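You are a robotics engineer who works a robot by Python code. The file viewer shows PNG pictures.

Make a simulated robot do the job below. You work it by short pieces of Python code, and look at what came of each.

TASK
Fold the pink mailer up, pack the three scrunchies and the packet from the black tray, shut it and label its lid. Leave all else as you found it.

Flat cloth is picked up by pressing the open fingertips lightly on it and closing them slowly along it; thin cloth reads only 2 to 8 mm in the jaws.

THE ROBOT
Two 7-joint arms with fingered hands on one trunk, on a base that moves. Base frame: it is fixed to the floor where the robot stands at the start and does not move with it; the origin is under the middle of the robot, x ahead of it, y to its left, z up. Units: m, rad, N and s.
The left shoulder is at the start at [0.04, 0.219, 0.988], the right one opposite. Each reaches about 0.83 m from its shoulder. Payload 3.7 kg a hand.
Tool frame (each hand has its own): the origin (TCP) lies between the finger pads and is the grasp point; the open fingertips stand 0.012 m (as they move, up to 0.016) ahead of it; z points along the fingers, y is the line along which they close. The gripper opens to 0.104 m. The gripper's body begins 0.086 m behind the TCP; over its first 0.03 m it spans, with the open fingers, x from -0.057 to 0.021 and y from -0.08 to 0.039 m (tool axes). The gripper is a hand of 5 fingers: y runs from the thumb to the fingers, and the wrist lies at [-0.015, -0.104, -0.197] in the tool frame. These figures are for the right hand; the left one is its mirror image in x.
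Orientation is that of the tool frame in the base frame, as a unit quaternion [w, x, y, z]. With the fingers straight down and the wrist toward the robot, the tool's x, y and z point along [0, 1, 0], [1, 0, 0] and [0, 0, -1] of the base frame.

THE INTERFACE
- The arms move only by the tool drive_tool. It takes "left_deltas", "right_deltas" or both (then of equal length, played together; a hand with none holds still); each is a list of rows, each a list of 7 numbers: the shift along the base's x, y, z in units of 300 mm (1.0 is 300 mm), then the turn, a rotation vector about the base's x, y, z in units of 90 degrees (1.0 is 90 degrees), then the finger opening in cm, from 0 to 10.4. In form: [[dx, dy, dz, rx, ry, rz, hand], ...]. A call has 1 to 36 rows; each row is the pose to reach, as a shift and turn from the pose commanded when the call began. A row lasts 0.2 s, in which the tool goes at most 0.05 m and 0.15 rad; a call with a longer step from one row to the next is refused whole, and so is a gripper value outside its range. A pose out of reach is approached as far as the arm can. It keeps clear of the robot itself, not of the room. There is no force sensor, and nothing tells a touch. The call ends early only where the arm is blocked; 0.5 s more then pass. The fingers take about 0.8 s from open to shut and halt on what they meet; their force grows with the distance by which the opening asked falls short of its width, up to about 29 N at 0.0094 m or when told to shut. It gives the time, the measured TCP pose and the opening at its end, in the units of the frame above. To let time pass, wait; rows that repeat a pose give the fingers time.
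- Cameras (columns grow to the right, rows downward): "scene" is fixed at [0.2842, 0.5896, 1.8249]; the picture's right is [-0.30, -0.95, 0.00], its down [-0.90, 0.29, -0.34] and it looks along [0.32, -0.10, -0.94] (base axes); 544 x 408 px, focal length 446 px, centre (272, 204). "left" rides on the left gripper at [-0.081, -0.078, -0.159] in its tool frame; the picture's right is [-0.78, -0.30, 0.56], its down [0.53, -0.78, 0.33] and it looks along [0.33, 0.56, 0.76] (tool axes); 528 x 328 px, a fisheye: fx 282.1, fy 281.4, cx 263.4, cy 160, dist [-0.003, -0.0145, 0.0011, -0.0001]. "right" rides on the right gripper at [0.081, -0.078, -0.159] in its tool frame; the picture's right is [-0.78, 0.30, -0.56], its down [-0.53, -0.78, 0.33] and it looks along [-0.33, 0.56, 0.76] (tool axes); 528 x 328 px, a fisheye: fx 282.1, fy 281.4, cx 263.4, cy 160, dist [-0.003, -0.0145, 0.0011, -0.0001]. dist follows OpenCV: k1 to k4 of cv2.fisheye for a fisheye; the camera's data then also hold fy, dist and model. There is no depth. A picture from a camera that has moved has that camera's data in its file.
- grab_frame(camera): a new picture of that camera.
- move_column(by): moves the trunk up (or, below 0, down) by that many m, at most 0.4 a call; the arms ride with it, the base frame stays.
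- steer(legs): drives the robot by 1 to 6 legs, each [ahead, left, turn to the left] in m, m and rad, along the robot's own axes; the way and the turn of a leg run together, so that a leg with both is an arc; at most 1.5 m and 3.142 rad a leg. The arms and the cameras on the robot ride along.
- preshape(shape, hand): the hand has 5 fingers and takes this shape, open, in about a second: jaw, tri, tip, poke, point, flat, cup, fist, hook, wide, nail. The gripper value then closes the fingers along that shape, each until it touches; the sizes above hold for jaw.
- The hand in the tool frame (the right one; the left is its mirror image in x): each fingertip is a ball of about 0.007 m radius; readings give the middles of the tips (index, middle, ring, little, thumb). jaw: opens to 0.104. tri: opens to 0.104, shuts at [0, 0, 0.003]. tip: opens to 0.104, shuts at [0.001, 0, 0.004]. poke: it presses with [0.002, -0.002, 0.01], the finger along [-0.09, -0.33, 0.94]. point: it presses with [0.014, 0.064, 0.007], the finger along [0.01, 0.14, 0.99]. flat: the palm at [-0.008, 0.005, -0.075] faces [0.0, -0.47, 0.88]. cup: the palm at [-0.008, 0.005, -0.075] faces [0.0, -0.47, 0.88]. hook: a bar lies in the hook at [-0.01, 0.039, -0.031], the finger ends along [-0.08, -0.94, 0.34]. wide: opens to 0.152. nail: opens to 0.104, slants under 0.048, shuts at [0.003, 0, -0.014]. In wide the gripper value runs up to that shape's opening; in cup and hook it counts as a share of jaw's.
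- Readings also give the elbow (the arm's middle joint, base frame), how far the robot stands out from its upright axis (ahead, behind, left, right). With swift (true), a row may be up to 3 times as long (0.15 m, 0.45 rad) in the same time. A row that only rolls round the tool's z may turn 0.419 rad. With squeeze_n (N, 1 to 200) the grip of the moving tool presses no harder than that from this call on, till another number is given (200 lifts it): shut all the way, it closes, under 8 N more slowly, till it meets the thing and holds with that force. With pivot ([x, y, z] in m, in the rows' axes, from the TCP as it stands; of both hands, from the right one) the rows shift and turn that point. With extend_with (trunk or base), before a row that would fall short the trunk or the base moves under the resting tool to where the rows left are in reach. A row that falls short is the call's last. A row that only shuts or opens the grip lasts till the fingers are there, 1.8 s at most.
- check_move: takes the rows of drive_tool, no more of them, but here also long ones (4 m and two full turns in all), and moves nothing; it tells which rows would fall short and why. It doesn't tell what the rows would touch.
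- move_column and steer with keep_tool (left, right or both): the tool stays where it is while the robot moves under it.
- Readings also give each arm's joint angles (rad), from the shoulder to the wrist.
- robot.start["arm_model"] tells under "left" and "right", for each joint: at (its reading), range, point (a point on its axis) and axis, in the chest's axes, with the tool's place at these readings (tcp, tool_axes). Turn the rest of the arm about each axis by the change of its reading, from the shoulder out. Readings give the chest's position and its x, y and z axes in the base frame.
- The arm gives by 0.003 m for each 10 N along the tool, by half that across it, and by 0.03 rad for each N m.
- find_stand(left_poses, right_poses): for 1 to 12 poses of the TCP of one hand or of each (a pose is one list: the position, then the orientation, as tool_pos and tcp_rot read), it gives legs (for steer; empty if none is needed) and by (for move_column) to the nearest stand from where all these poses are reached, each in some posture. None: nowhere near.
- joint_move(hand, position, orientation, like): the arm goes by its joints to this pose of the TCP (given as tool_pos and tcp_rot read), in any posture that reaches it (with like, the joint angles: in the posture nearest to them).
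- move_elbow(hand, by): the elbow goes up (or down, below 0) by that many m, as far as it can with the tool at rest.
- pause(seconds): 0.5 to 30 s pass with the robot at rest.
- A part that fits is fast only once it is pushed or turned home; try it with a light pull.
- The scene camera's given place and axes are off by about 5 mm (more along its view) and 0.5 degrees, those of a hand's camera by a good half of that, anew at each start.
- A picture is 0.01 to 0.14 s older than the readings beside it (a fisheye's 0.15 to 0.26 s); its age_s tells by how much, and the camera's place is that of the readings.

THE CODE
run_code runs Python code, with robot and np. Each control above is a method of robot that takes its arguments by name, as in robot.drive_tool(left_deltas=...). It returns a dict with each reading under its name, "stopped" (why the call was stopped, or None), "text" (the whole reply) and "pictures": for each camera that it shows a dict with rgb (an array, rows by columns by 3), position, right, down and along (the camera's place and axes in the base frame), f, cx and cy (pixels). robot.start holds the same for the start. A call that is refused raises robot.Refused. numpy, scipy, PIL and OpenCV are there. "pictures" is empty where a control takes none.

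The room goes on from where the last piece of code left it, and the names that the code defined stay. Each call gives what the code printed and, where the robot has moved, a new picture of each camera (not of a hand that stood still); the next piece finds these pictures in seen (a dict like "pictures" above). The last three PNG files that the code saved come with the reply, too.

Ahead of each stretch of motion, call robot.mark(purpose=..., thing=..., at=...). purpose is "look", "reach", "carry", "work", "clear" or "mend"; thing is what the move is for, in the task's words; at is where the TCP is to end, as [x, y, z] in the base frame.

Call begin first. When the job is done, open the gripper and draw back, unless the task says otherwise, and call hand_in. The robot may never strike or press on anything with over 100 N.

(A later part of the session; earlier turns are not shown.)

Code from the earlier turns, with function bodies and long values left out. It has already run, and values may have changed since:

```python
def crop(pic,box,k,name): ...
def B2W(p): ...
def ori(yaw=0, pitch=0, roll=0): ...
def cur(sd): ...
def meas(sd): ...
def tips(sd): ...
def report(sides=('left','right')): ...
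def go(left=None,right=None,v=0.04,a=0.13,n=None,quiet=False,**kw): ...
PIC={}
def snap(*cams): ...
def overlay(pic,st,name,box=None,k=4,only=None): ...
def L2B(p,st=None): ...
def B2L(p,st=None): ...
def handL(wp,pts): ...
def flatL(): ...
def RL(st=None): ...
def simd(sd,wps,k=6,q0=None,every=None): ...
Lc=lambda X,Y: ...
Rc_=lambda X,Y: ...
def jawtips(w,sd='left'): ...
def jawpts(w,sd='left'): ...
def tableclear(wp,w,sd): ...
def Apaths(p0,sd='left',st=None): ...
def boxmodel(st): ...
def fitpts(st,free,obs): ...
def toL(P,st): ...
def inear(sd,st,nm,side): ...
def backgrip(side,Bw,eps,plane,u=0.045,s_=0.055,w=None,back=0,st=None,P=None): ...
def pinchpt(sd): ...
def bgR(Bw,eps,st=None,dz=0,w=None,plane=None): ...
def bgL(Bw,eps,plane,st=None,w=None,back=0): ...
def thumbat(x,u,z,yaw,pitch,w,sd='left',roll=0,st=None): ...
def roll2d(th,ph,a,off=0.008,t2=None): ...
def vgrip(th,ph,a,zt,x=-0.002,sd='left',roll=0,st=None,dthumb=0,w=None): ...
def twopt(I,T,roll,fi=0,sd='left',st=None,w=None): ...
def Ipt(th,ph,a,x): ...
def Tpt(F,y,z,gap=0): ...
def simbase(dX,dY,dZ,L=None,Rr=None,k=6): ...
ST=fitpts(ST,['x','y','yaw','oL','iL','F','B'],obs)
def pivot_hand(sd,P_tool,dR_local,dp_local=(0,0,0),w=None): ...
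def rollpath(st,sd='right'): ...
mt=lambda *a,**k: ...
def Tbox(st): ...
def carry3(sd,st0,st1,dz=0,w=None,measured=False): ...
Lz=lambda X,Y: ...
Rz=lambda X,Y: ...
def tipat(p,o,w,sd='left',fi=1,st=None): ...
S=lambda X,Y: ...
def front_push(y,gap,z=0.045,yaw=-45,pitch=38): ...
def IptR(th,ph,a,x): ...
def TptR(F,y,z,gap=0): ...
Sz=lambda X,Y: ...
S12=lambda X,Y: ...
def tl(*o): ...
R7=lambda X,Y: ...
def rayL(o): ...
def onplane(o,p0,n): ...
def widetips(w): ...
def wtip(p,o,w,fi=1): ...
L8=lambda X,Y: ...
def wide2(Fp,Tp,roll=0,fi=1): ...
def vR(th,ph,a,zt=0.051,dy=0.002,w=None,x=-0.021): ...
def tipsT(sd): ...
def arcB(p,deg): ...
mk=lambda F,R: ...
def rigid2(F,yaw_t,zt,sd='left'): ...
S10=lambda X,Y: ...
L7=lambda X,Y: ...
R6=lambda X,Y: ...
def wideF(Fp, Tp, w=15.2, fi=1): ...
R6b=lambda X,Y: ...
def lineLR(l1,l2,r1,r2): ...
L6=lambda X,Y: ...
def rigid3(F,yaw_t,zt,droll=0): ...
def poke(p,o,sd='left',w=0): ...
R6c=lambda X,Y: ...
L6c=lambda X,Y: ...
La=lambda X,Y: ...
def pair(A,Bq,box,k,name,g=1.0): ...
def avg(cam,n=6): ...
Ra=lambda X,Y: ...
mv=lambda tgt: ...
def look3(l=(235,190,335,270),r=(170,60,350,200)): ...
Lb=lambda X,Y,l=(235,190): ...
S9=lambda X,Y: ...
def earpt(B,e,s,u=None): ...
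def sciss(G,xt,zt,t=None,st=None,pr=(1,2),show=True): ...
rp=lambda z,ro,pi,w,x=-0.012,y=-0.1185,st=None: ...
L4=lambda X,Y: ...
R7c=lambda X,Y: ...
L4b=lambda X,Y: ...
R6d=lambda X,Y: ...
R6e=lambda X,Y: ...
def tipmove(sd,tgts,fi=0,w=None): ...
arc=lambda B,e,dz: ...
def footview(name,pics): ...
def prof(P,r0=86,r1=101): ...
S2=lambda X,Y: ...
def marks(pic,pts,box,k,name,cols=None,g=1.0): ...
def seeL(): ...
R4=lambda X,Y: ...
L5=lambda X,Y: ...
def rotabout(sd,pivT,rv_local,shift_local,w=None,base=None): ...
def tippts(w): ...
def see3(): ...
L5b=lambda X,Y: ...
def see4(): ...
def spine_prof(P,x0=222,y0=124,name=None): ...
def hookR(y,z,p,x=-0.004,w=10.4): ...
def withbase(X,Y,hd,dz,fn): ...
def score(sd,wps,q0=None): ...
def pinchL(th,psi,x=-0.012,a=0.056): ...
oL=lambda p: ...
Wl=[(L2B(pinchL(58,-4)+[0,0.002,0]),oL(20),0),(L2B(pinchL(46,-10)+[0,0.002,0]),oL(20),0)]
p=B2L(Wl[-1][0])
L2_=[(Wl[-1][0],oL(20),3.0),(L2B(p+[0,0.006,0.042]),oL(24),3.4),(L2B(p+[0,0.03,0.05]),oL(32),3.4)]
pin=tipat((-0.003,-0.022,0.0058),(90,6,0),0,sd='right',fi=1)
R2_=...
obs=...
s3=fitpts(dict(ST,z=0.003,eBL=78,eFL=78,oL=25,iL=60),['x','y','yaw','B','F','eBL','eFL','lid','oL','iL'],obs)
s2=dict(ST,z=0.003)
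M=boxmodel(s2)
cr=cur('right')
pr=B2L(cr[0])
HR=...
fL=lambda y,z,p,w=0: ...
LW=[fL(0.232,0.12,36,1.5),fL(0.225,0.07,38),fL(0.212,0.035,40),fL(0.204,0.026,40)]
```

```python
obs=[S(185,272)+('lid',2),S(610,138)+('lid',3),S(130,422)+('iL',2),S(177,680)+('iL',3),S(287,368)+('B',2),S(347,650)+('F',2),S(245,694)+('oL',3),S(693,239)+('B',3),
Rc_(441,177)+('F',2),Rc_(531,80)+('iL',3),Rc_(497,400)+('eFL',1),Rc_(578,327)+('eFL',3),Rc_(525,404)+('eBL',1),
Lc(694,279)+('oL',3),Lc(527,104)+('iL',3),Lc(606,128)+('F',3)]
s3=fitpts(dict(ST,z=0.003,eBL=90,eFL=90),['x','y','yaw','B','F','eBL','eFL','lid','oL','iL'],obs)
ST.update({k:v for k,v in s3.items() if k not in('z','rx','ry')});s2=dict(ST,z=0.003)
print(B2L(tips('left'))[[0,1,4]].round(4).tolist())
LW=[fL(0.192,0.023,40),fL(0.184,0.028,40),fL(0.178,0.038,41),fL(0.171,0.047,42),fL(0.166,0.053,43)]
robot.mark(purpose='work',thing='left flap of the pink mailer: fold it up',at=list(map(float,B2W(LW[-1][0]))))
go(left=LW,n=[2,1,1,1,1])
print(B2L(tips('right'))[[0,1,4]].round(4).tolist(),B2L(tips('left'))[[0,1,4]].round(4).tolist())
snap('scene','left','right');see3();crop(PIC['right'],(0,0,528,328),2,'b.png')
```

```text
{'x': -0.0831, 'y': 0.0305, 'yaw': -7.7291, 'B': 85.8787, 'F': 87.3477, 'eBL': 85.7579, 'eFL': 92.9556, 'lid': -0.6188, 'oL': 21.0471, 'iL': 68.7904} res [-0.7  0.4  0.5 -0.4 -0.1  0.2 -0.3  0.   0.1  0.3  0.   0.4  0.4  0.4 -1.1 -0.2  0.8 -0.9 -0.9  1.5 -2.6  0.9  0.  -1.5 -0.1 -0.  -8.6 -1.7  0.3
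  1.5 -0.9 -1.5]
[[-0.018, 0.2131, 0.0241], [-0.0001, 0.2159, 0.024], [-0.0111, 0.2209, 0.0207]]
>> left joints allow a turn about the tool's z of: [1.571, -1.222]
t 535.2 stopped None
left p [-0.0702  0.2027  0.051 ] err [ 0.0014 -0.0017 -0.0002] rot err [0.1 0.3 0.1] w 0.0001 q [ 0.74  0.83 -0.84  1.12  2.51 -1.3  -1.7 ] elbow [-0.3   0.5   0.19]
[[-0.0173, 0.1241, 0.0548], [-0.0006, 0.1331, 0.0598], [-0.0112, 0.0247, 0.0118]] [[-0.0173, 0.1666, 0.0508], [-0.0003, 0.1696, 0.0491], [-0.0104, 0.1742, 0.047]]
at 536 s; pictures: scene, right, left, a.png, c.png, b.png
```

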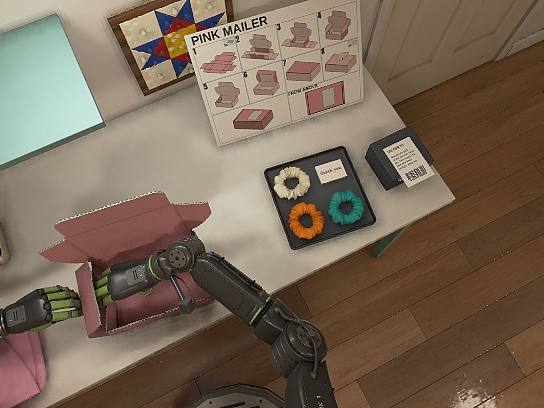

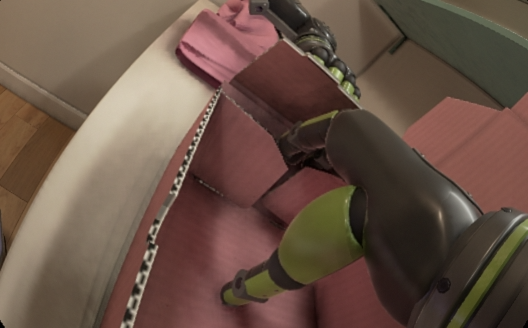

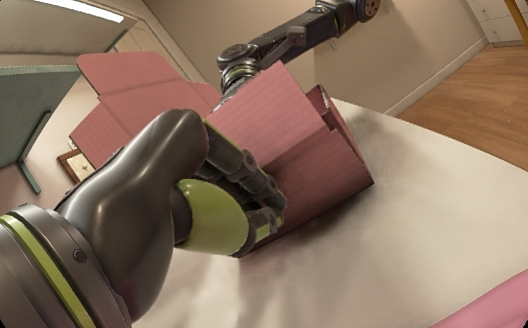

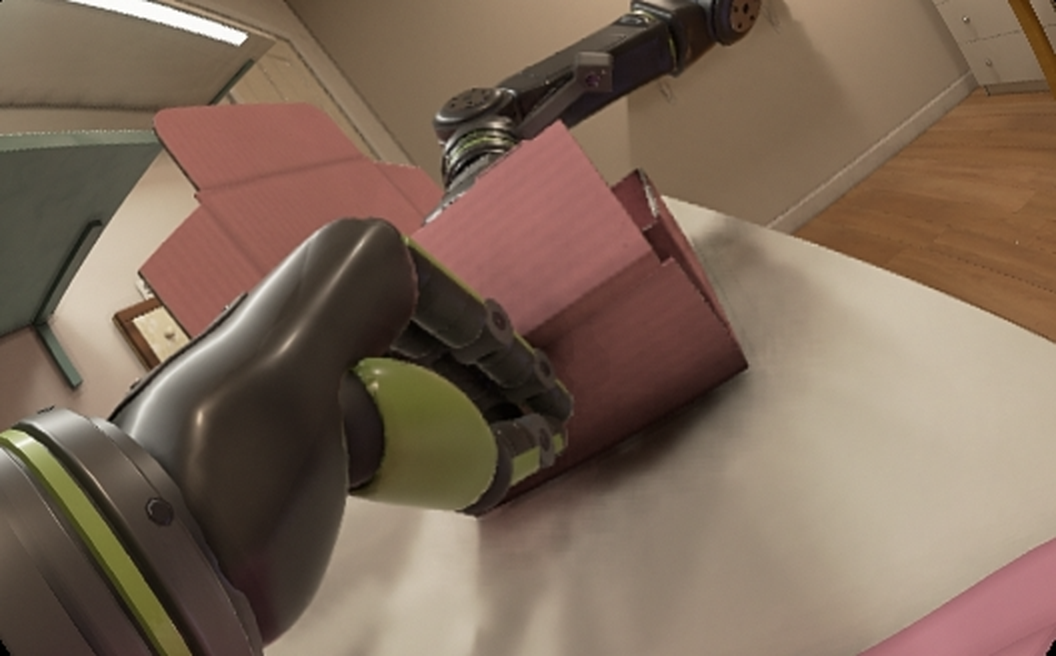

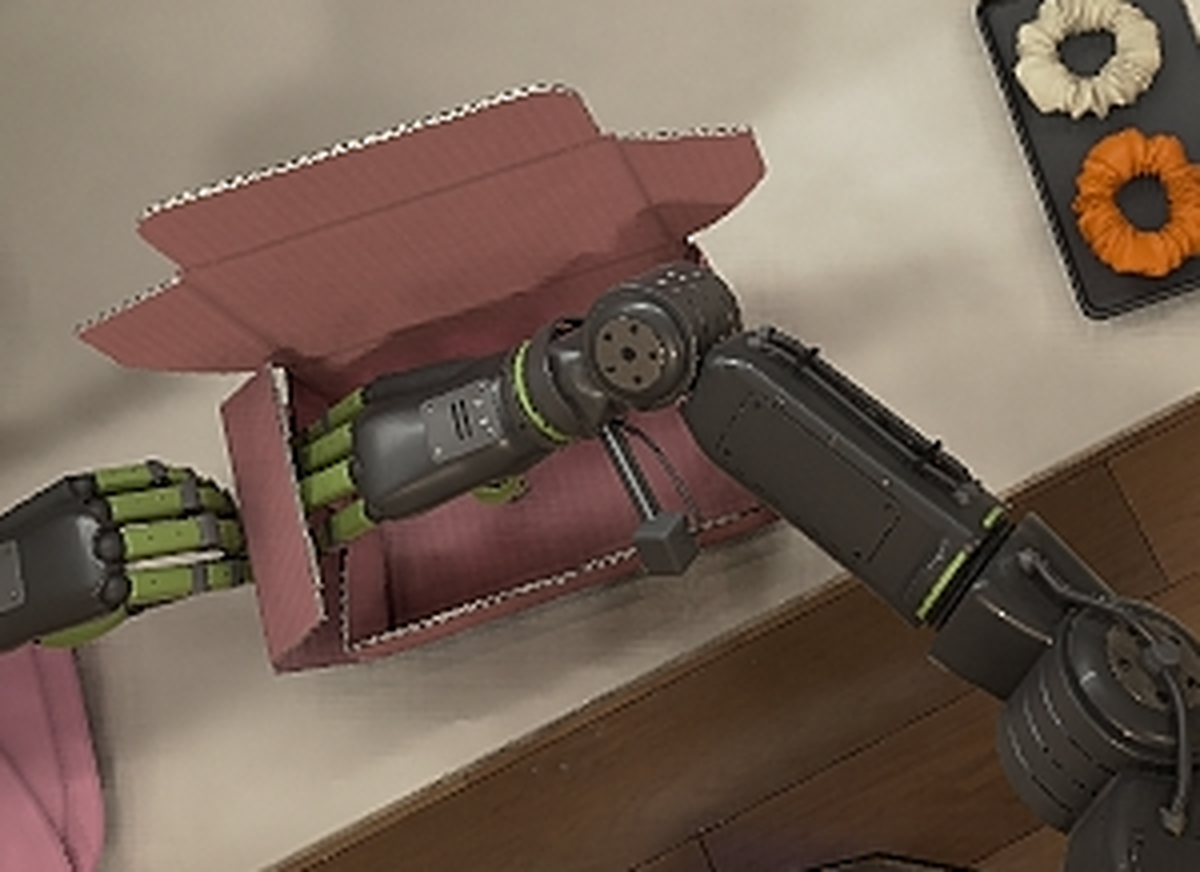

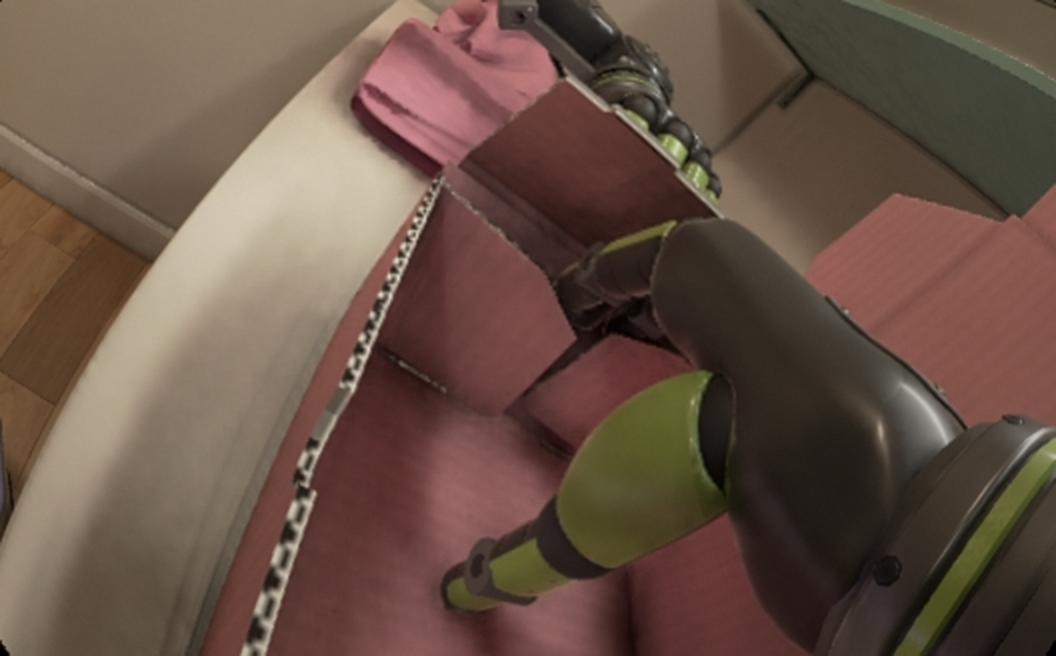

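```python
cr=cur('right');th=handL((cr[0],cr[1]),[jawtips(10.4,'right')[4]])[0];print(th)
th=th+[0,0,-0.0005]
tR=lambda p,w:tipat(th,(90,p,0),w,sd='right',fi=4)
WR=[tR(32,10.4),tR(38,10.4),tR(38,8),tR(37,5.5),tR(36,3),tR(35,0.6)]
for w in WR[1:]: print(handL(w,jawtips(w[2],'right'))[1].round(3))
simd('right',WR[-1:])
robot.mark(purpose='clear',thing='left ears of the pink mailer',at=list(map(float,B2W(WR[-1][0]))))
go(right=WR+[WR[-1]],n=[1,1,2,2,2,2,1])
print(B2L(tips('right')).round(4).tolist(),B2L(tips('left'))[[0,1,4]].round(4).tolist())
snap('scene','left','right');see3();crop(PIC['right'],(0,0,528,328),2,'b.png')
```

```text
[-0.0128  0.0256  0.0056]
[-0.002  0.12   0.077]
[-0.002  0.101  0.062]
[-0.002  0.082  0.046]
[-0.002  0.063  0.03 ]
[-0.002  0.044  0.016]
right [-0.091  0.065  0.013] [ 0.86  0.16 -0.85  0.92  1.95 -1.16 -1.5 ] e 0.0 elb [-0.39 -0.2   0.15] wr [-0.1  -0.13  0.12]
>> right joints allow a turn about the tool's z of: [0.698, -0.524]
t 538.7 stopped None
right p [-0.0884  0.064   0.0171] err [ 0.003  -0.0011  0.0036] rot err [-1.9 -0.3  0. ] w 0.0254 q [ 0.87  0.17 -0.85  0.94  1.91 -1.17 -1.47] elbow [-0.39 -0.2   0.15]
[[-0.0159, 0.0486, 0.0246], [0.0011, 0.0472, 0.0242], [0.0171, 0.0478, 0.0275], [0.0319, 0.0437, 0.0391], [-0.0117, 0.0268, 0.0154]] [[-0.0172, 0.1671, 0.0511], [0.0009, 0.1696, 0.0502], [-0.0103, 0.1747, 0.0473]]
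at 539 s; pictures: scene, right, a.png, c.png, b.png
```

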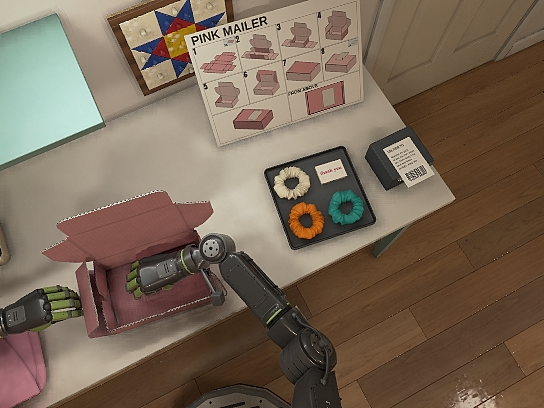

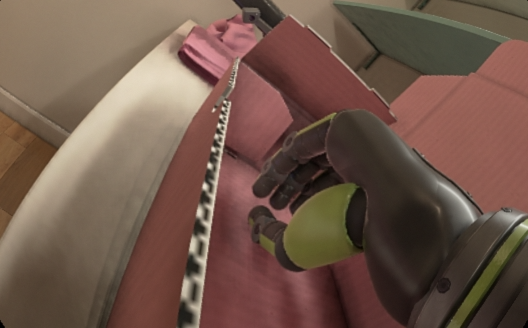

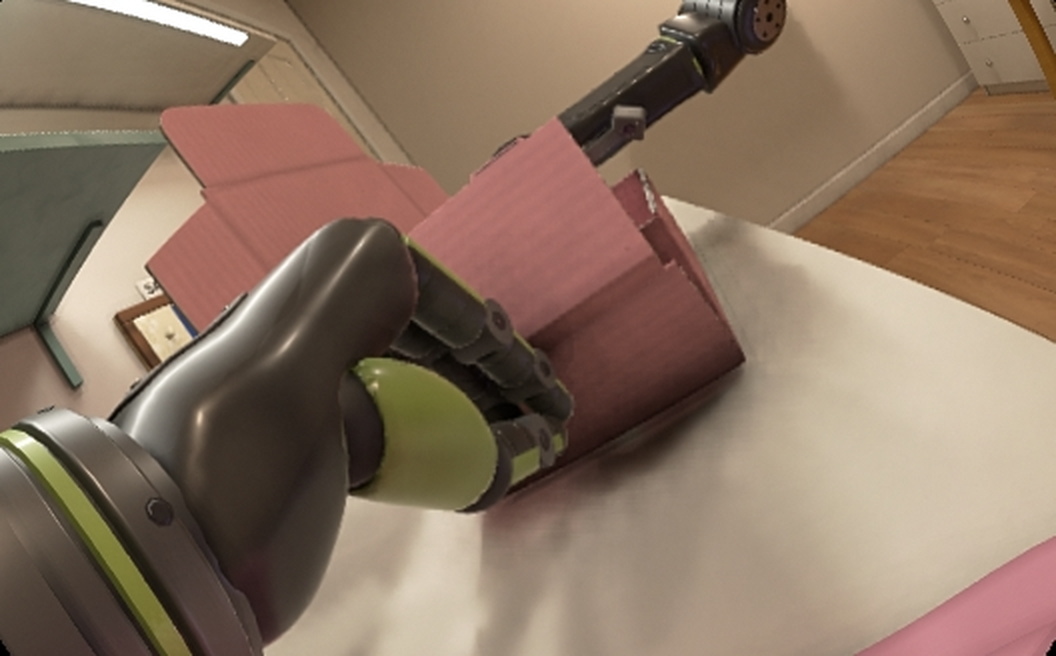

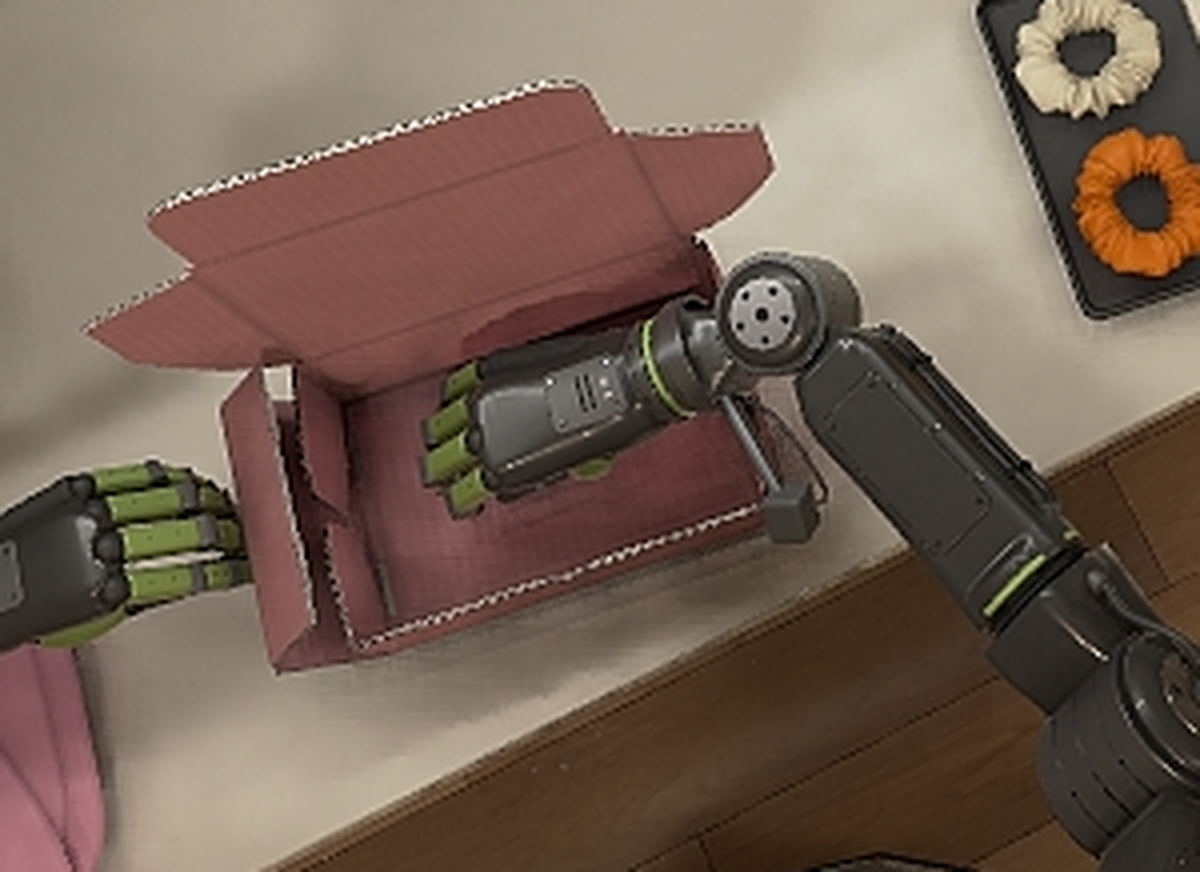

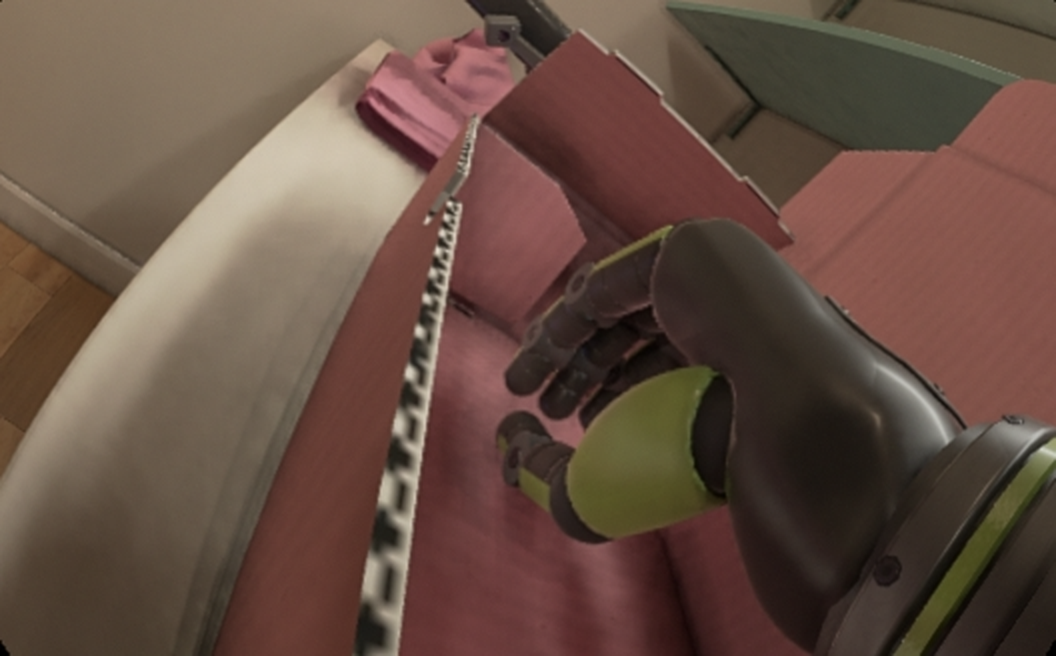

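```python
obs=[S(192,269)+('lid',2),S(621,134)+('lid',3),S(263,365)+('iL',2),S(315,626)+('iL',3),S(295,365)+('B',2),S(360,645)+('F',2),S(277,672)+('oL',3),S(221,412)+('oL',2),S(700,236)+('B',3),S(345,401)+('base',2),
Rc_(477,117)+('F',2),Rc_(578,33)+('iL',3),Rc_(793,240)+('iL',2),Rc_(587,240)+('eFL',3),
Lc(745,362)+('base',3),Lc(557,117)+('iL',3),Lc(642,171)+('F',3),Lc(672,259)+('oL',3)]
s3=fitpts(dict(ST,z=0.003,eBL=88,eFL=88,oL=55),['x','y','yaw','B','F','eFL','lid','oL','iL'],obs)
ST.update({k:v for k,v in s3.items() if k not in('z','rx','ry')});s2=dict(ST,z=0.003)
print(B2L(tips('left'))[[0,1,4]].round(4).tolist(),B2L(tips('right'))[[0,1,4]].round(4).tolist())
cr=cur('right');r1=rotabout('right',tipsT('right')[4],[-4,0,0],[0,0,-0.003])
LW=[fL(0.160,0.066,46,1.2),fL(0.150,0.086,50,3.0),fL(0.128,0.104,53,4.7),fL(0.104,0.109,54,5.7)]
for w in LW: print(handL(w,jawtips(w[2],'left'))[[1,4]].round(3).tolist())
simd('left',LW)
go(right=[r1],n=[2],quiet=True)
robot.mark(purpose='work',thing='left inner wall of the pink mailer: roll it over the ears',at=list(map(float,B2W(LW[-1][0]))))
go(left=LW,n=[2,2,2,2]);report(('right',))
print(B2L(tips('left'))[[0,1,4]].round(4).tolist(),B2L(tips('right'))[[0,1,4]].round(4).tolist())
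snap('scene','left','right');see3();crop(PIC['right'],(0,0,528,328),2,'b.png')
```

```text
{'x': -0.0858, 'y': 0.027, 'yaw': -7.9883, 'B': 84.061, 'F': 87.4412, 'eFL': 84.2892, 'lid': 1.1425, 'oL': 59.1496, 'iL': 67.025} res [-0.3  0.1 -0.1  0.   0.   0.3  0.1 -0.1 -0.   0.1 -1.5  1.7  1.6  0.2  2.7 -1.7 -1.1  0.1 -1.2  1.1 -4.7  2.1 -3.2  0.2 -1.9  1.  -5.8  1.2 -2.
 -1.6 -2.4 -0.9 -1.2 -2.4 -3.   0.5]
[[-0.0157, 0.1708, 0.0511], [0.0023, 0.1734, 0.0502], [-0.0089, 0.1785, 0.0473]] [[-0.014, 0.0523, 0.0246], [0.003, 0.051, 0.0242], [-0.0097, 0.0306, 0.0154]]
[[-0.001, 0.16, 0.066], [-0.012, 0.18, 0.048]]
[[-0.001, 0.15, 0.086], [-0.012, 0.18, 0.052]]
[[-0.001, 0.128, 0.104], [-0.012, 0.167, 0.055]]
[[-0.001, 0.104, 0.109], [-0.012, 0.148, 0.052]]
left [-0.074  0.199  0.059] [ 0.73  0.82 -0.82  1.11  2.55 -1.32 -1.72] e 0.0 elb [-0.3   0.5   0.18] wr [-0.03  0.41  0.12]
left [-0.074  0.194  0.072] [ 0.71  0.8  -0.79  1.11  2.59 -1.34 -1.74] e 0.0 elb [-0.3   0.49  0.18] wr [-0.03  0.41  0.12]
left [-0.077  0.177  0.082] [ 0.7   0.78 -0.78  1.13  2.62 -1.32 -1.73] e 0.0 elb [-0.3   0.49  0.17] wr [-0.03  0.39  0.12]
left [-0.08   0.156  0.083] [ 0.7   0.75 -0.78  1.16  2.62 -1.27 -1.73] e 0.0 elb [-0.3   0.48  0.17] wr [-0.03  0.37  0.11]
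>> right joints allow a turn about the tool's z of: [0.698, -0.524]
>> left joints allow a turn about the tool's z of: [1.571, -1.222]
t 542.1 stopped None
left p [-0.0797  0.155   0.0827] err [ 0.0002 -0.0006  0.0001] rot err [ 0.3 -0.   0.2] w 0.0599 q [ 0.65  0.71 -0.66  1.17  2.51 -1.29 -1.67] elbow [-0.31  0.47  0.16]
t 542.1 stopped None
right p [-0.0889  0.0674  0.021 ] err [0.0025 0.0022 0.0109] rot err [ 0.4 -0.3  0.1] w 0.0083 q [ 0.9   0.18 -0.9   0.96  1.92 -1.14 -1.42] elbow [-0.38 -0.2   0.15]
[[-0.0178, 0.1031, 0.1087], [-0.001, 0.1028, 0.1095], [-0.0124, 0.149, 0.0484]] [[-0.0143, 0.05, 0.0222], [0.0022, 0.0498, 0.0225], [-0.0098, 0.0331, 0.0132]]
at 542 s; pictures: scene, right, left, a.png, c.png, b.png
```

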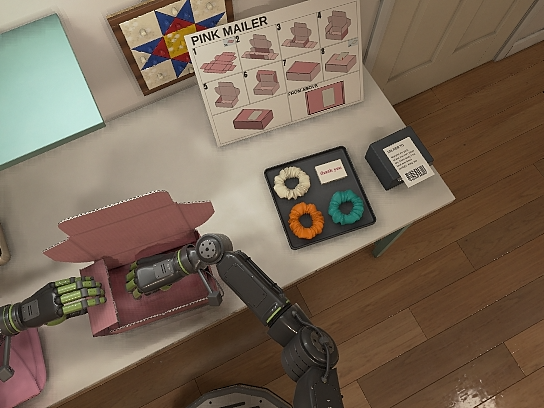

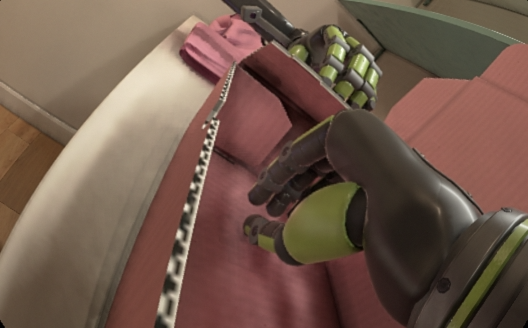

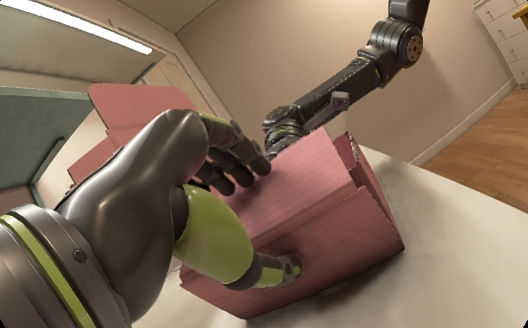

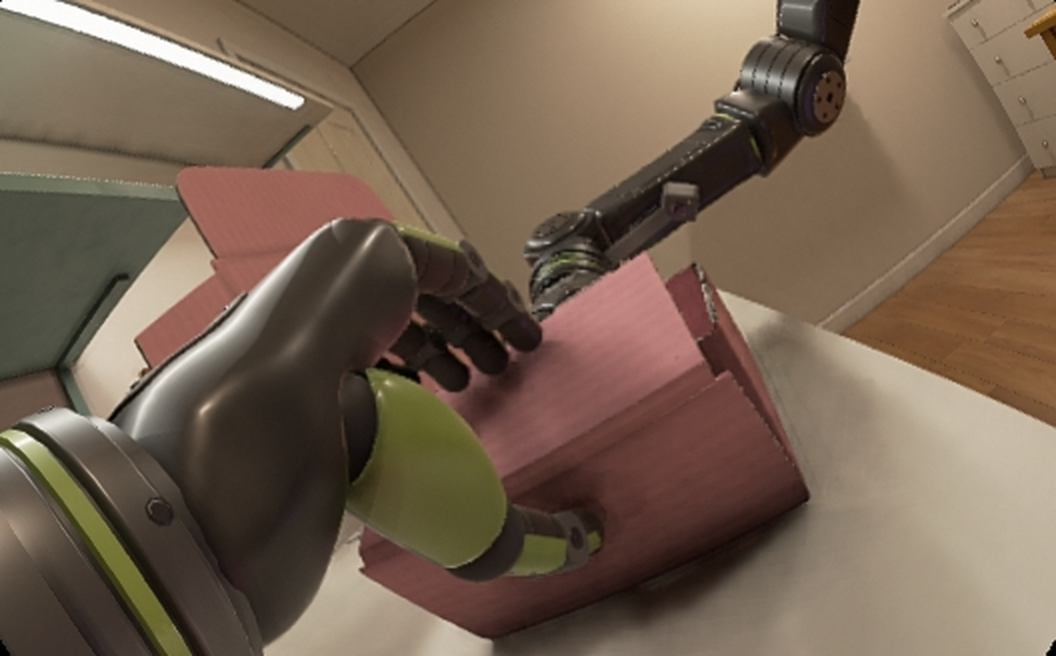

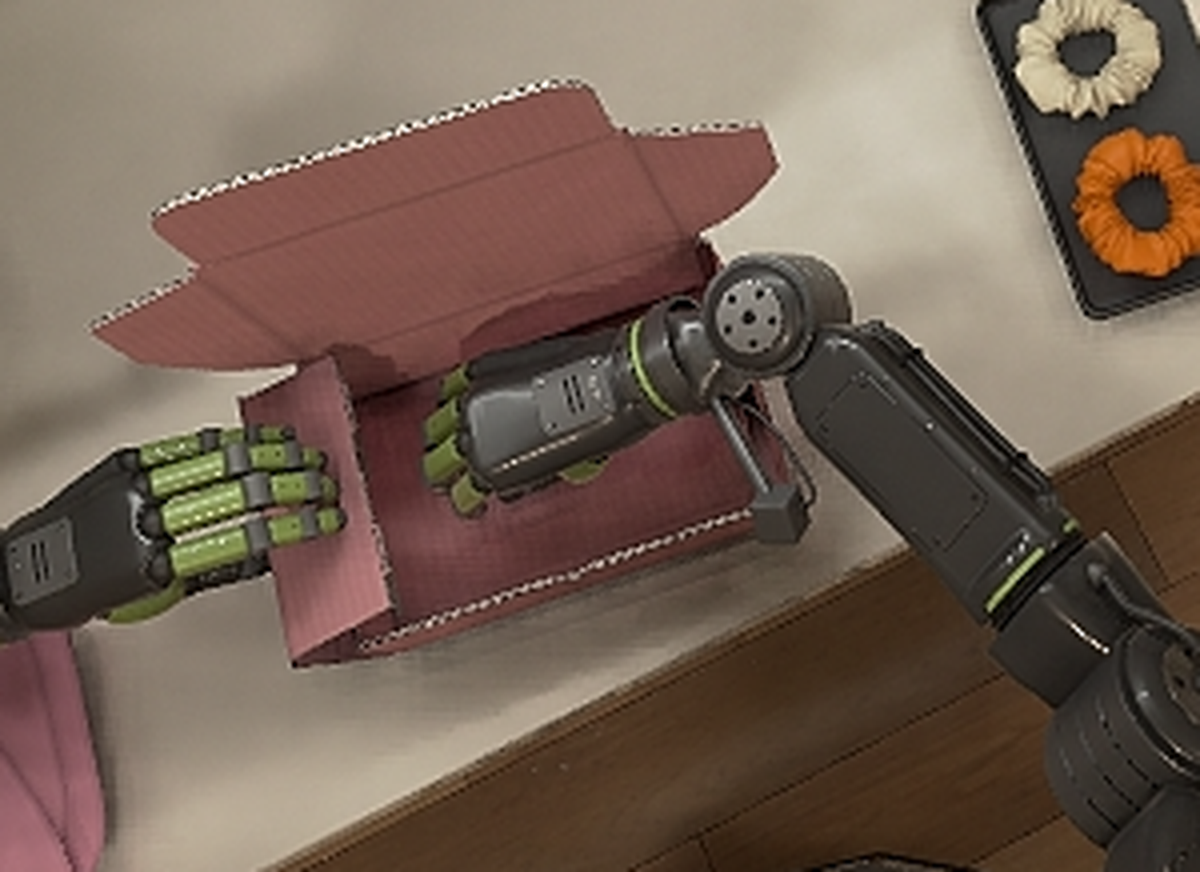

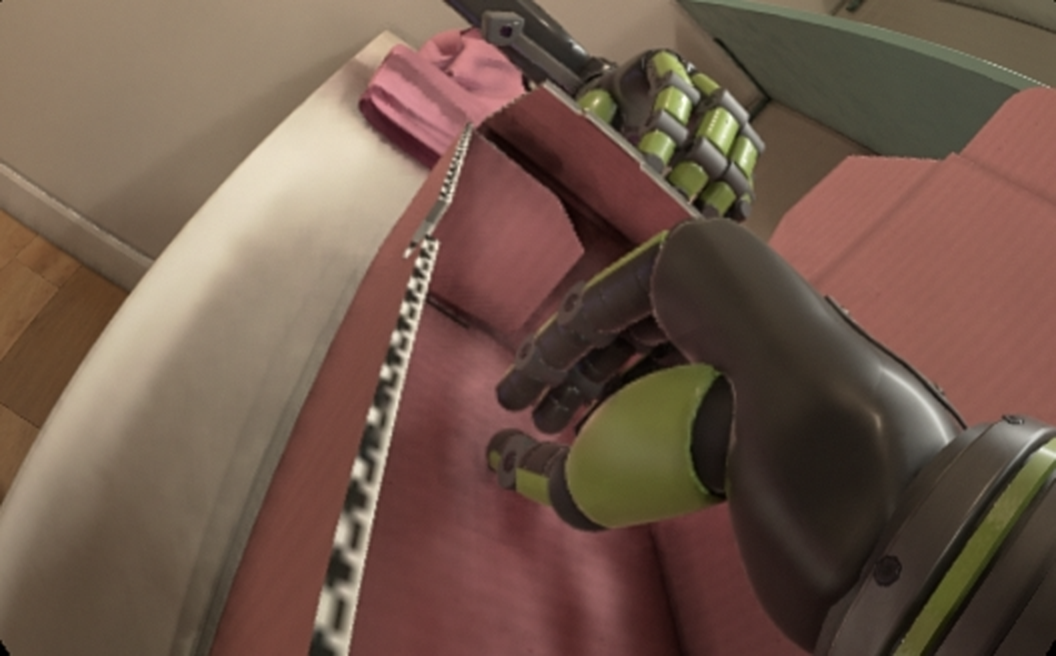

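```python
obs=[S(197,269)+('lid',2),S(625,133)+('lid',3),S(331,357)+('iL',2),S(393,606)+('iL',3),S(299,365)+('B',2),S(362,647)+('F',2),S(293,666)+('oL',3),S(240,399)+('oL',2),S(704,235)+('B',3),
Rc_(470,126)+('F',2),Rc_(543,87)+('iL',3),Rc_(584,252)+('eFL',3),
Lc(808,499)+('base',3),Lc(648,253)+('iL',3),Lc(697,265)+('F',3),Lc(728,371)+('oL',3),Lc(492,638)+('base',2),Lc(360,568)+('oL',2)]
s3=fitpts(dict(ST,z=0.003,oL=70,iL=80),['x','y','yaw','B','F','eFL','lid','oL','iL'],obs)
ST.update({k:v for k,v in s3.items() if k not in('z','rx','ry')});s2=dict(ST,z=0.003)
print(B2L(tips('left'))[[0,1,4]].round(4).tolist(),B2L(tips('right'))[[0,1,4]].round(4).tolist())
V1=[vgrip(80,85,.046,.049,x=-0.013)]
go(left=V1,n=[3],quiet=True)
pm,Rm=meas('right');pin=tipat((-0.003,-0.025,0.0058),(90,6,0),0.3,sd='right',fi=1)
robot.mark(purpose='reach',thing='floor of the pink mailer: pin it',at=list(map(float,B2W(pin[0]))))
go(right=[(pm+[0,0,0.006],Rm,0.6),(L2B([-0.013,-0.005,0.032]),RL()@ori(90,18,0),0.3),(pin[0]+[0,0,0.012],pin[1],0.3),pin],v=0.025,a=0.13,n=[2,2,2,2])
print(B2L(tips('left'))[[0,1,4]].round(4).tolist(),B2L(tips('right'))[[0,1,4]].round(4).tolist())
snap('scene','left','right');see3();crop(PIC['right'],(0,0,528,328),2,'b.png')
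```

```text
{'x': -0.0857, 'y': 0.0244, 'yaw': -7.5306, 'B': 84.7094, 'F': 88.5861, 'eFL': 87.602, 'lid': 0.5009, 'oL': 62.731, 'iL': 91.4998} res [-0.5  0.4 -0.3 -0.2  1.3  0.5 -0.1  1.  -0.1  0.4 -0.6  0.3  0.6  0.9  0.2  0.8 -1.3 -0.1 -0.2 -1.1 -2.5 -1.3 -1.9  0.6 -1.4 -2.7 -1.3  0.4 -1.2
 -1.5 -3.   0.8 -1.8 -1.5 -0.3 -0.2]
[[-0.0174, 0.1058, 0.1087], [-0.0006, 0.1054, 0.1095], [-0.0117, 0.1516, 0.0484]] [[-0.0144, 0.0527, 0.0222], [0.0021, 0.0523, 0.0225], [-0.01, 0.0357, 0.0132]]
(80, 85, 0.046) finger [0.0327 0.1005] thumb [-0.0168  0.049 ] w 5.64 pitch 46.1
>> left joints allow a turn about the tool's z of: [1.745, -0.873]
>> right joints allow a turn about the tool's z of: [3.665, -0.873]
t 545.2 stopped None
right p [-0.1028 -0.0106  0.0165] err [ 0.0012 -0.0032  0.0076] rot err [-0.2 -0.3  0. ] w 0.0042 q [ 1.06  0.32 -1.11  1.15  1.66 -1.21 -1.09] elbow [-0.37 -0.25  0.2 ]
[[-0.021, 0.084, 0.0987], [-0.0033, 0.0842, 0.0988], [-0.0149, 0.1347, 0.0476]] [[-0.0185, -0.0271, 0.0138], [-0.0014, -0.028, 0.0131], [-0.0121, -0.0448, 0.0135]]
at 545 s; pictures: scene, right, left, a.png, c.png, b.png
```

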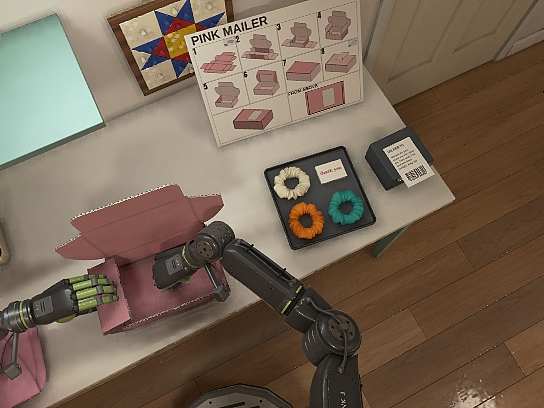

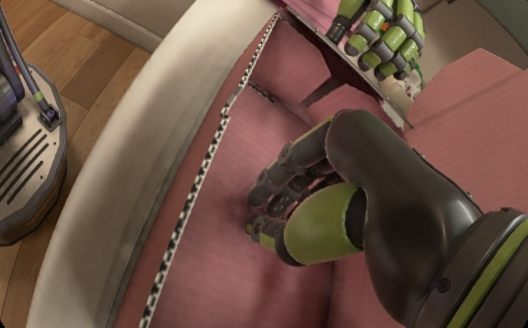

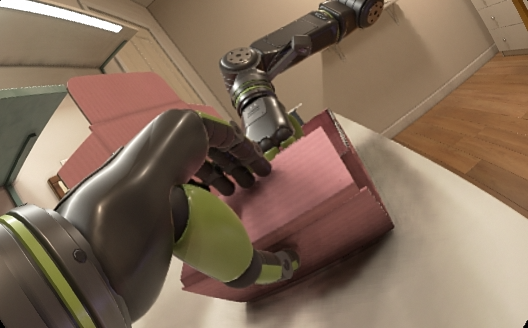

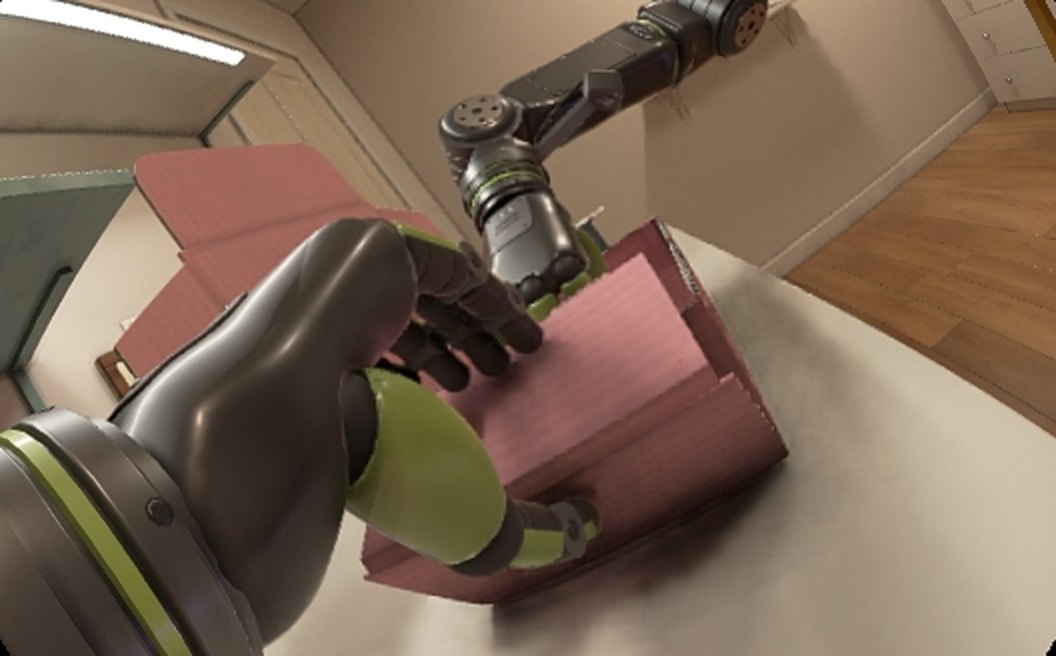

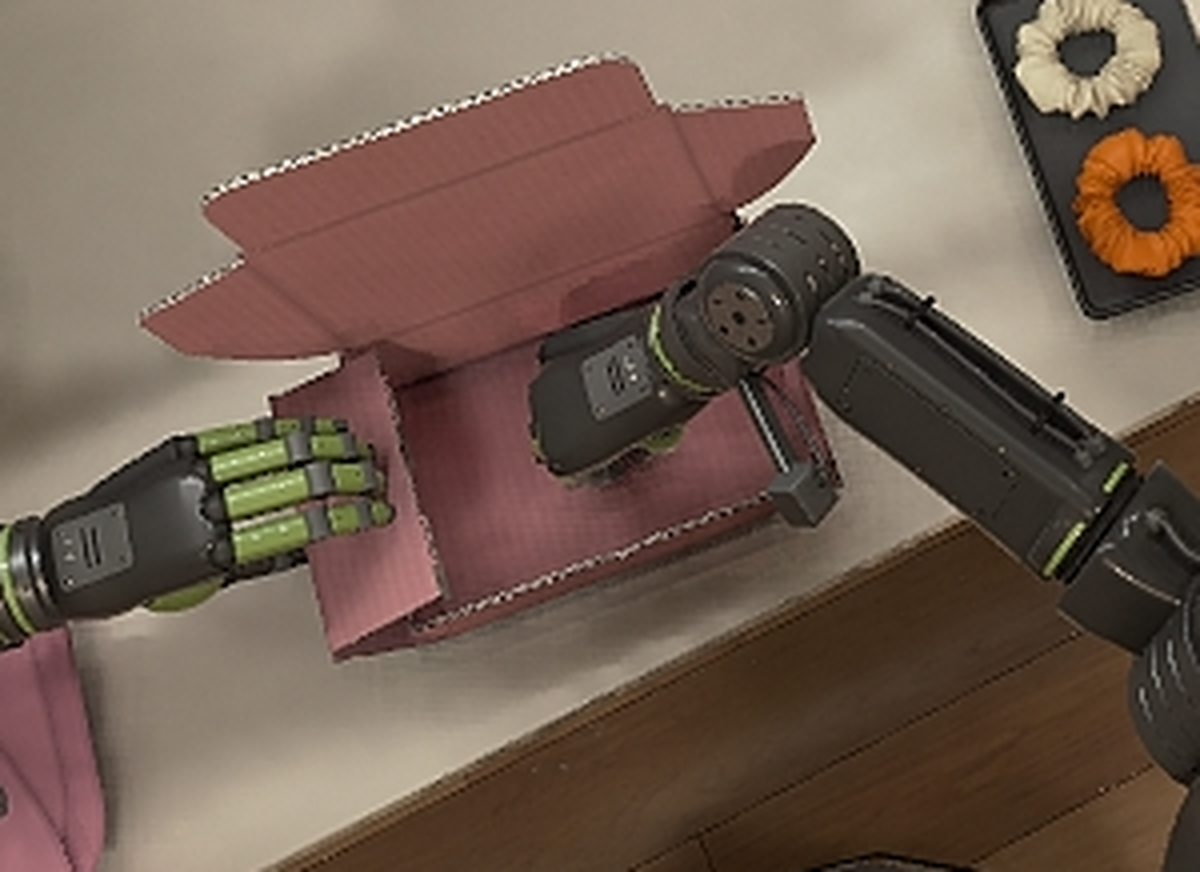

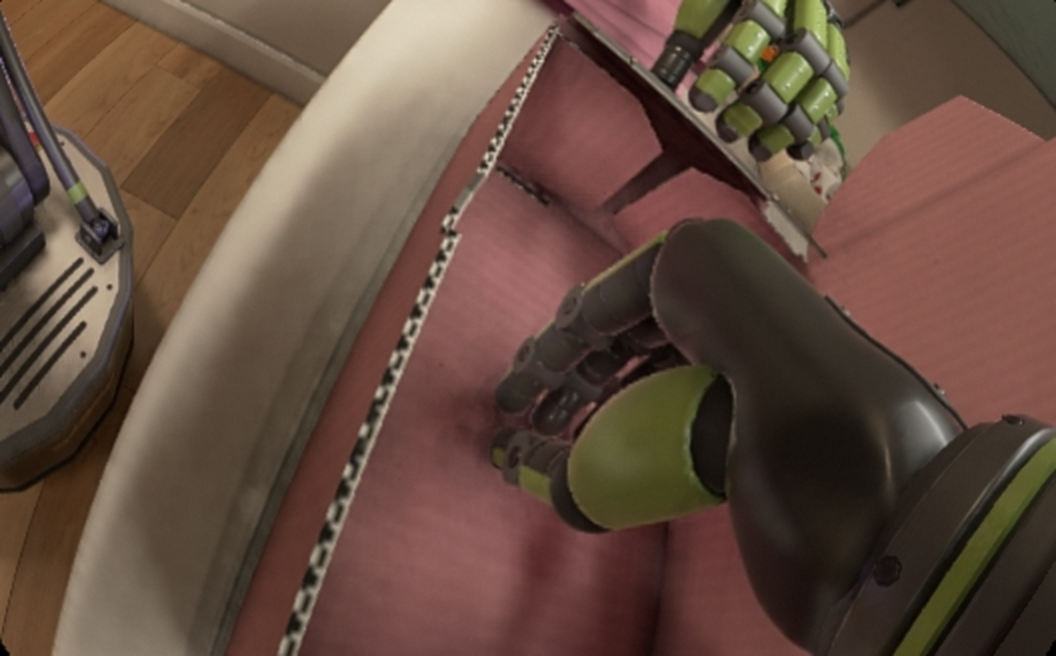

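```python
obs=[S(248,258)+('lid',2),S(667,108)+('lid',3),S(372,351)+('iL',2),S(445,592)+('iL',3),S(341,354)+('B',2),S(412,628)+('F',2),S(335,660)+('oL',3),S(272,399)+('oL',2),S(738,213)+('B',3),S(843,489)+('base',0),S(392,390)+('base',2),
Rc_(556,27)+('F',2),Rc_(573,14)+('iL',3),Rc_(665,148)+('eFL',3),Rc_(692,168)+('eBL',3),Rc_(825,255)+('iL',2),
Lc(789,454)+('base',3),Lc(641,253)+('iL',3),Lc(655,217)+('F',3),Lc(733,374)+('oL',3),Lc(492,603)+('base',2),Lc(364,578)+('oL',2)]
s3=fitpts(dict(ST,z=0.003,y=0.005,oL=60,iL=100),['x','y','yaw','B','F','eFL','eBL','lid','oL','iL'],obs)
s4=fitpts(s3,['x','y','yaw','z','rx','ry','B','F','eFL','eBL','lid','oL','iL'],obs)
ST.update({k:v for k,v in s3.items() if k not in('z','rx','ry')});s2=dict(ST,z=0.003)
print(B2L(tips('left'))[[0,1,4]].round(4).tolist(),B2L(tips('right'))[[0,1,4]].round(4).tolist(),B2L(boxmodel(s2)['iL']).round(3).tolist())
overlay(PIC['scene'],s2,'a.png',(20,170,320,388),4)
```

```text
{'x': -0.0878, 'y': -0.002, 'yaw': -5.8989, 'B': 83.5766, 'F': 89.3886, 'eFL': 84.2838, 'eBL': 87.8632, 'lid': 2.0927, 'oL': 54.0789, 'iL': 105.6561} res [-1.  -0.1  0.   0.3  0.8  1.2 -1.2  2.2 -0.  -0.1  0.2  0.9  0.2  1.  -0.   0.6 -0.6 -0.3 -0.1  0.7 -1.9  1.3  0.1  0.1  8.8  6.5 -4.5  0.1 -0.1
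 -0.  -3.1 -2.2 -1.5 -2.4  0.7 -0.9 -0.1 -0.7 -1.8  0.7 -2.1 -1.9 -0.2 -1.4]
{'x': -0.0878, 'y': -0.0014, 'yaw': -5.8831, 'z': 0.0015, 'rx': 0.1697, 'ry': 0.1792, 'B': 83.1498, 'F': 89.3093, 'eFL': 83.7772, 'eBL': 87.0122, 'lid': 2.7257, 'oL': 54.7877, 'iL': 104.4997} res [-0.8 -0.2  0.1  0.3  1.   1.1 -1.1  2.  -0.  -0.2  0.1  0.9  0.4  0.9  0.2  0.5 -0.7 -0.3 -0.2  0.9 -2.   1.5 -0.4  0.8  9.1  6.7 -5.2  0.1 -0.2
 -0.  -3.2 -1.6 -0.8 -1.3  0.4 -0.9  0.4  0.2 -1.9  0.8 -1.3 -0.7  0.5 -1.1]
[[-0.0192, 0.1111, 0.0987], [-0.0015, 0.1107, 0.0988], [-0.0117, 0.1616, 0.0476]] [[-0.0199, -0.0001, 0.0138], [-0.0029, -0.0015, 0.0131], [-0.014, -0.0179, 0.0135]] [[-0.073, 0.162, 0.071], [0.073, 0.162, 0.071], [0.07, 0.094, 0.096], [-0.07, 0.094, 0.096]]
at 545 s; pictures: a.png
```

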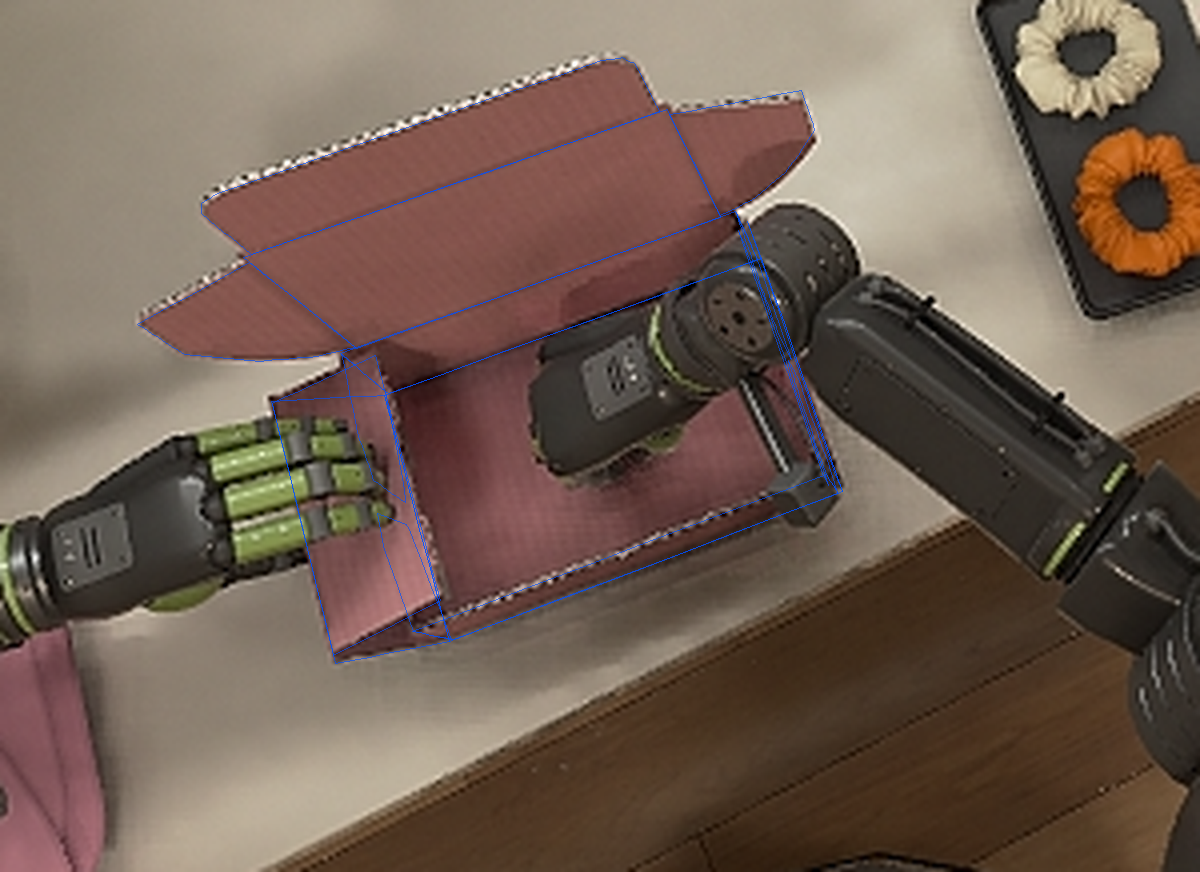

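```python
V1=[vgrip(66,99,.054,.051,x=-0.012),vgrip(78,96,.051,.051,x=-0.012),vgrip(87,96,.048,.05,x=-0.012),vgrip(89,112,.046,.05,x=-0.012),vgrip(89,132,.044,.048,x=-0.012)]
simd('left',V1)
robot.mark(purpose='work',thing='left inner wall of the pink mailer: roll it over the ears',at=list(map(float,B2W(V1[-1][0]))))
go(left=V1,v=0.016,a=0.11,n=[2,2,2,2,2],squeeze_n=10)
print(B2L(tips('left'))[[0,1,2,4]].round(4).tolist(),B2L(tips('right'))[[0,1,4]].round(4).tolist())
snap('scene','left','right');see3();crop(PIC['right'],(0,0,528,328),2,'b.png')
```

```text
(66, 99, 0.054) finger [0.0222 0.0975] thumb [-0.0315  0.051 ] w 5.6 pitch 40.9
(78, 96, 0.051) finger [0.038  0.0934] thumb [-0.019  0.051] w 5.61 pitch 36.6
(87, 96, 0.048) finger [0.049  0.0865] thumb [-0.0106  0.05  ] w 5.49 pitch 31.5
(89, 112, 0.046) finger [0.0498 0.0712] thumb [-0.0089  0.05  ] w 4.74 pitch 19.9
(89, 132, 0.044) finger [0.043  0.0564] thumb [-0.0088  0.048 ] w 3.75 pitch 9.2
left [-0.087  0.124  0.076] [ 0.72  0.77 -0.77  1.38  2.3  -1.07 -1.45] e 0.0 elb [-0.3   0.48  0.17] wr [-0.05  0.33  0.16]
left [-0.088  0.109  0.074] [ 0.77  0.76 -0.83  1.41  2.22 -1.03 -1.36] e 0.0 elb [-0.29  0.48  0.18] wr [-0.05  0.31  0.17]
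left [-0.089  0.1    0.07 ] [ 0.83  0.75 -0.9   1.44  2.12 -1.   -1.26] e 0.0 elb [-0.28  0.47  0.19] wr [-0.05  0.29  0.19]
left [-0.09   0.098  0.063] [ 0.95  0.75 -1.03  1.49  1.93 -1.   -1.05] e 0.0 elb [-0.26  0.47  0.21] wr [-0.06  0.26  0.22]
left [-0.089  0.101  0.054] [ 1.06  0.72 -1.13  1.5   1.77 -1.06 -0.88] e 0.0 elb [-0.25  0.46  0.23] wr [-0.06  0.23  0.23]
>> left joints allow a turn about the tool's z of: [2.269, -3.491]
t 547.7 stopped None
left p [-0.0903  0.1004  0.0551] err [-0.001  -0.0005  0.0008] rot err [0.1 0.  0.2] w 0.0359 q [ 1.05  0.71 -1.12  1.51  1.75 -1.07 -0.86] elbow [-0.25  0.45  0.22]
[[-0.0192, 0.0782, 0.0541], [-0.002, 0.0759, 0.0549], [0.0152, 0.0801, 0.0578], [-0.013, 0.1269, 0.0481]] [[-0.019, 0.0022, 0.0146], [-0.0019, 0.0008, 0.0139], [-0.0134, -0.0159, 0.0143]]
at 548 s; pictures: scene, left, a.png, c.png, b.png
```

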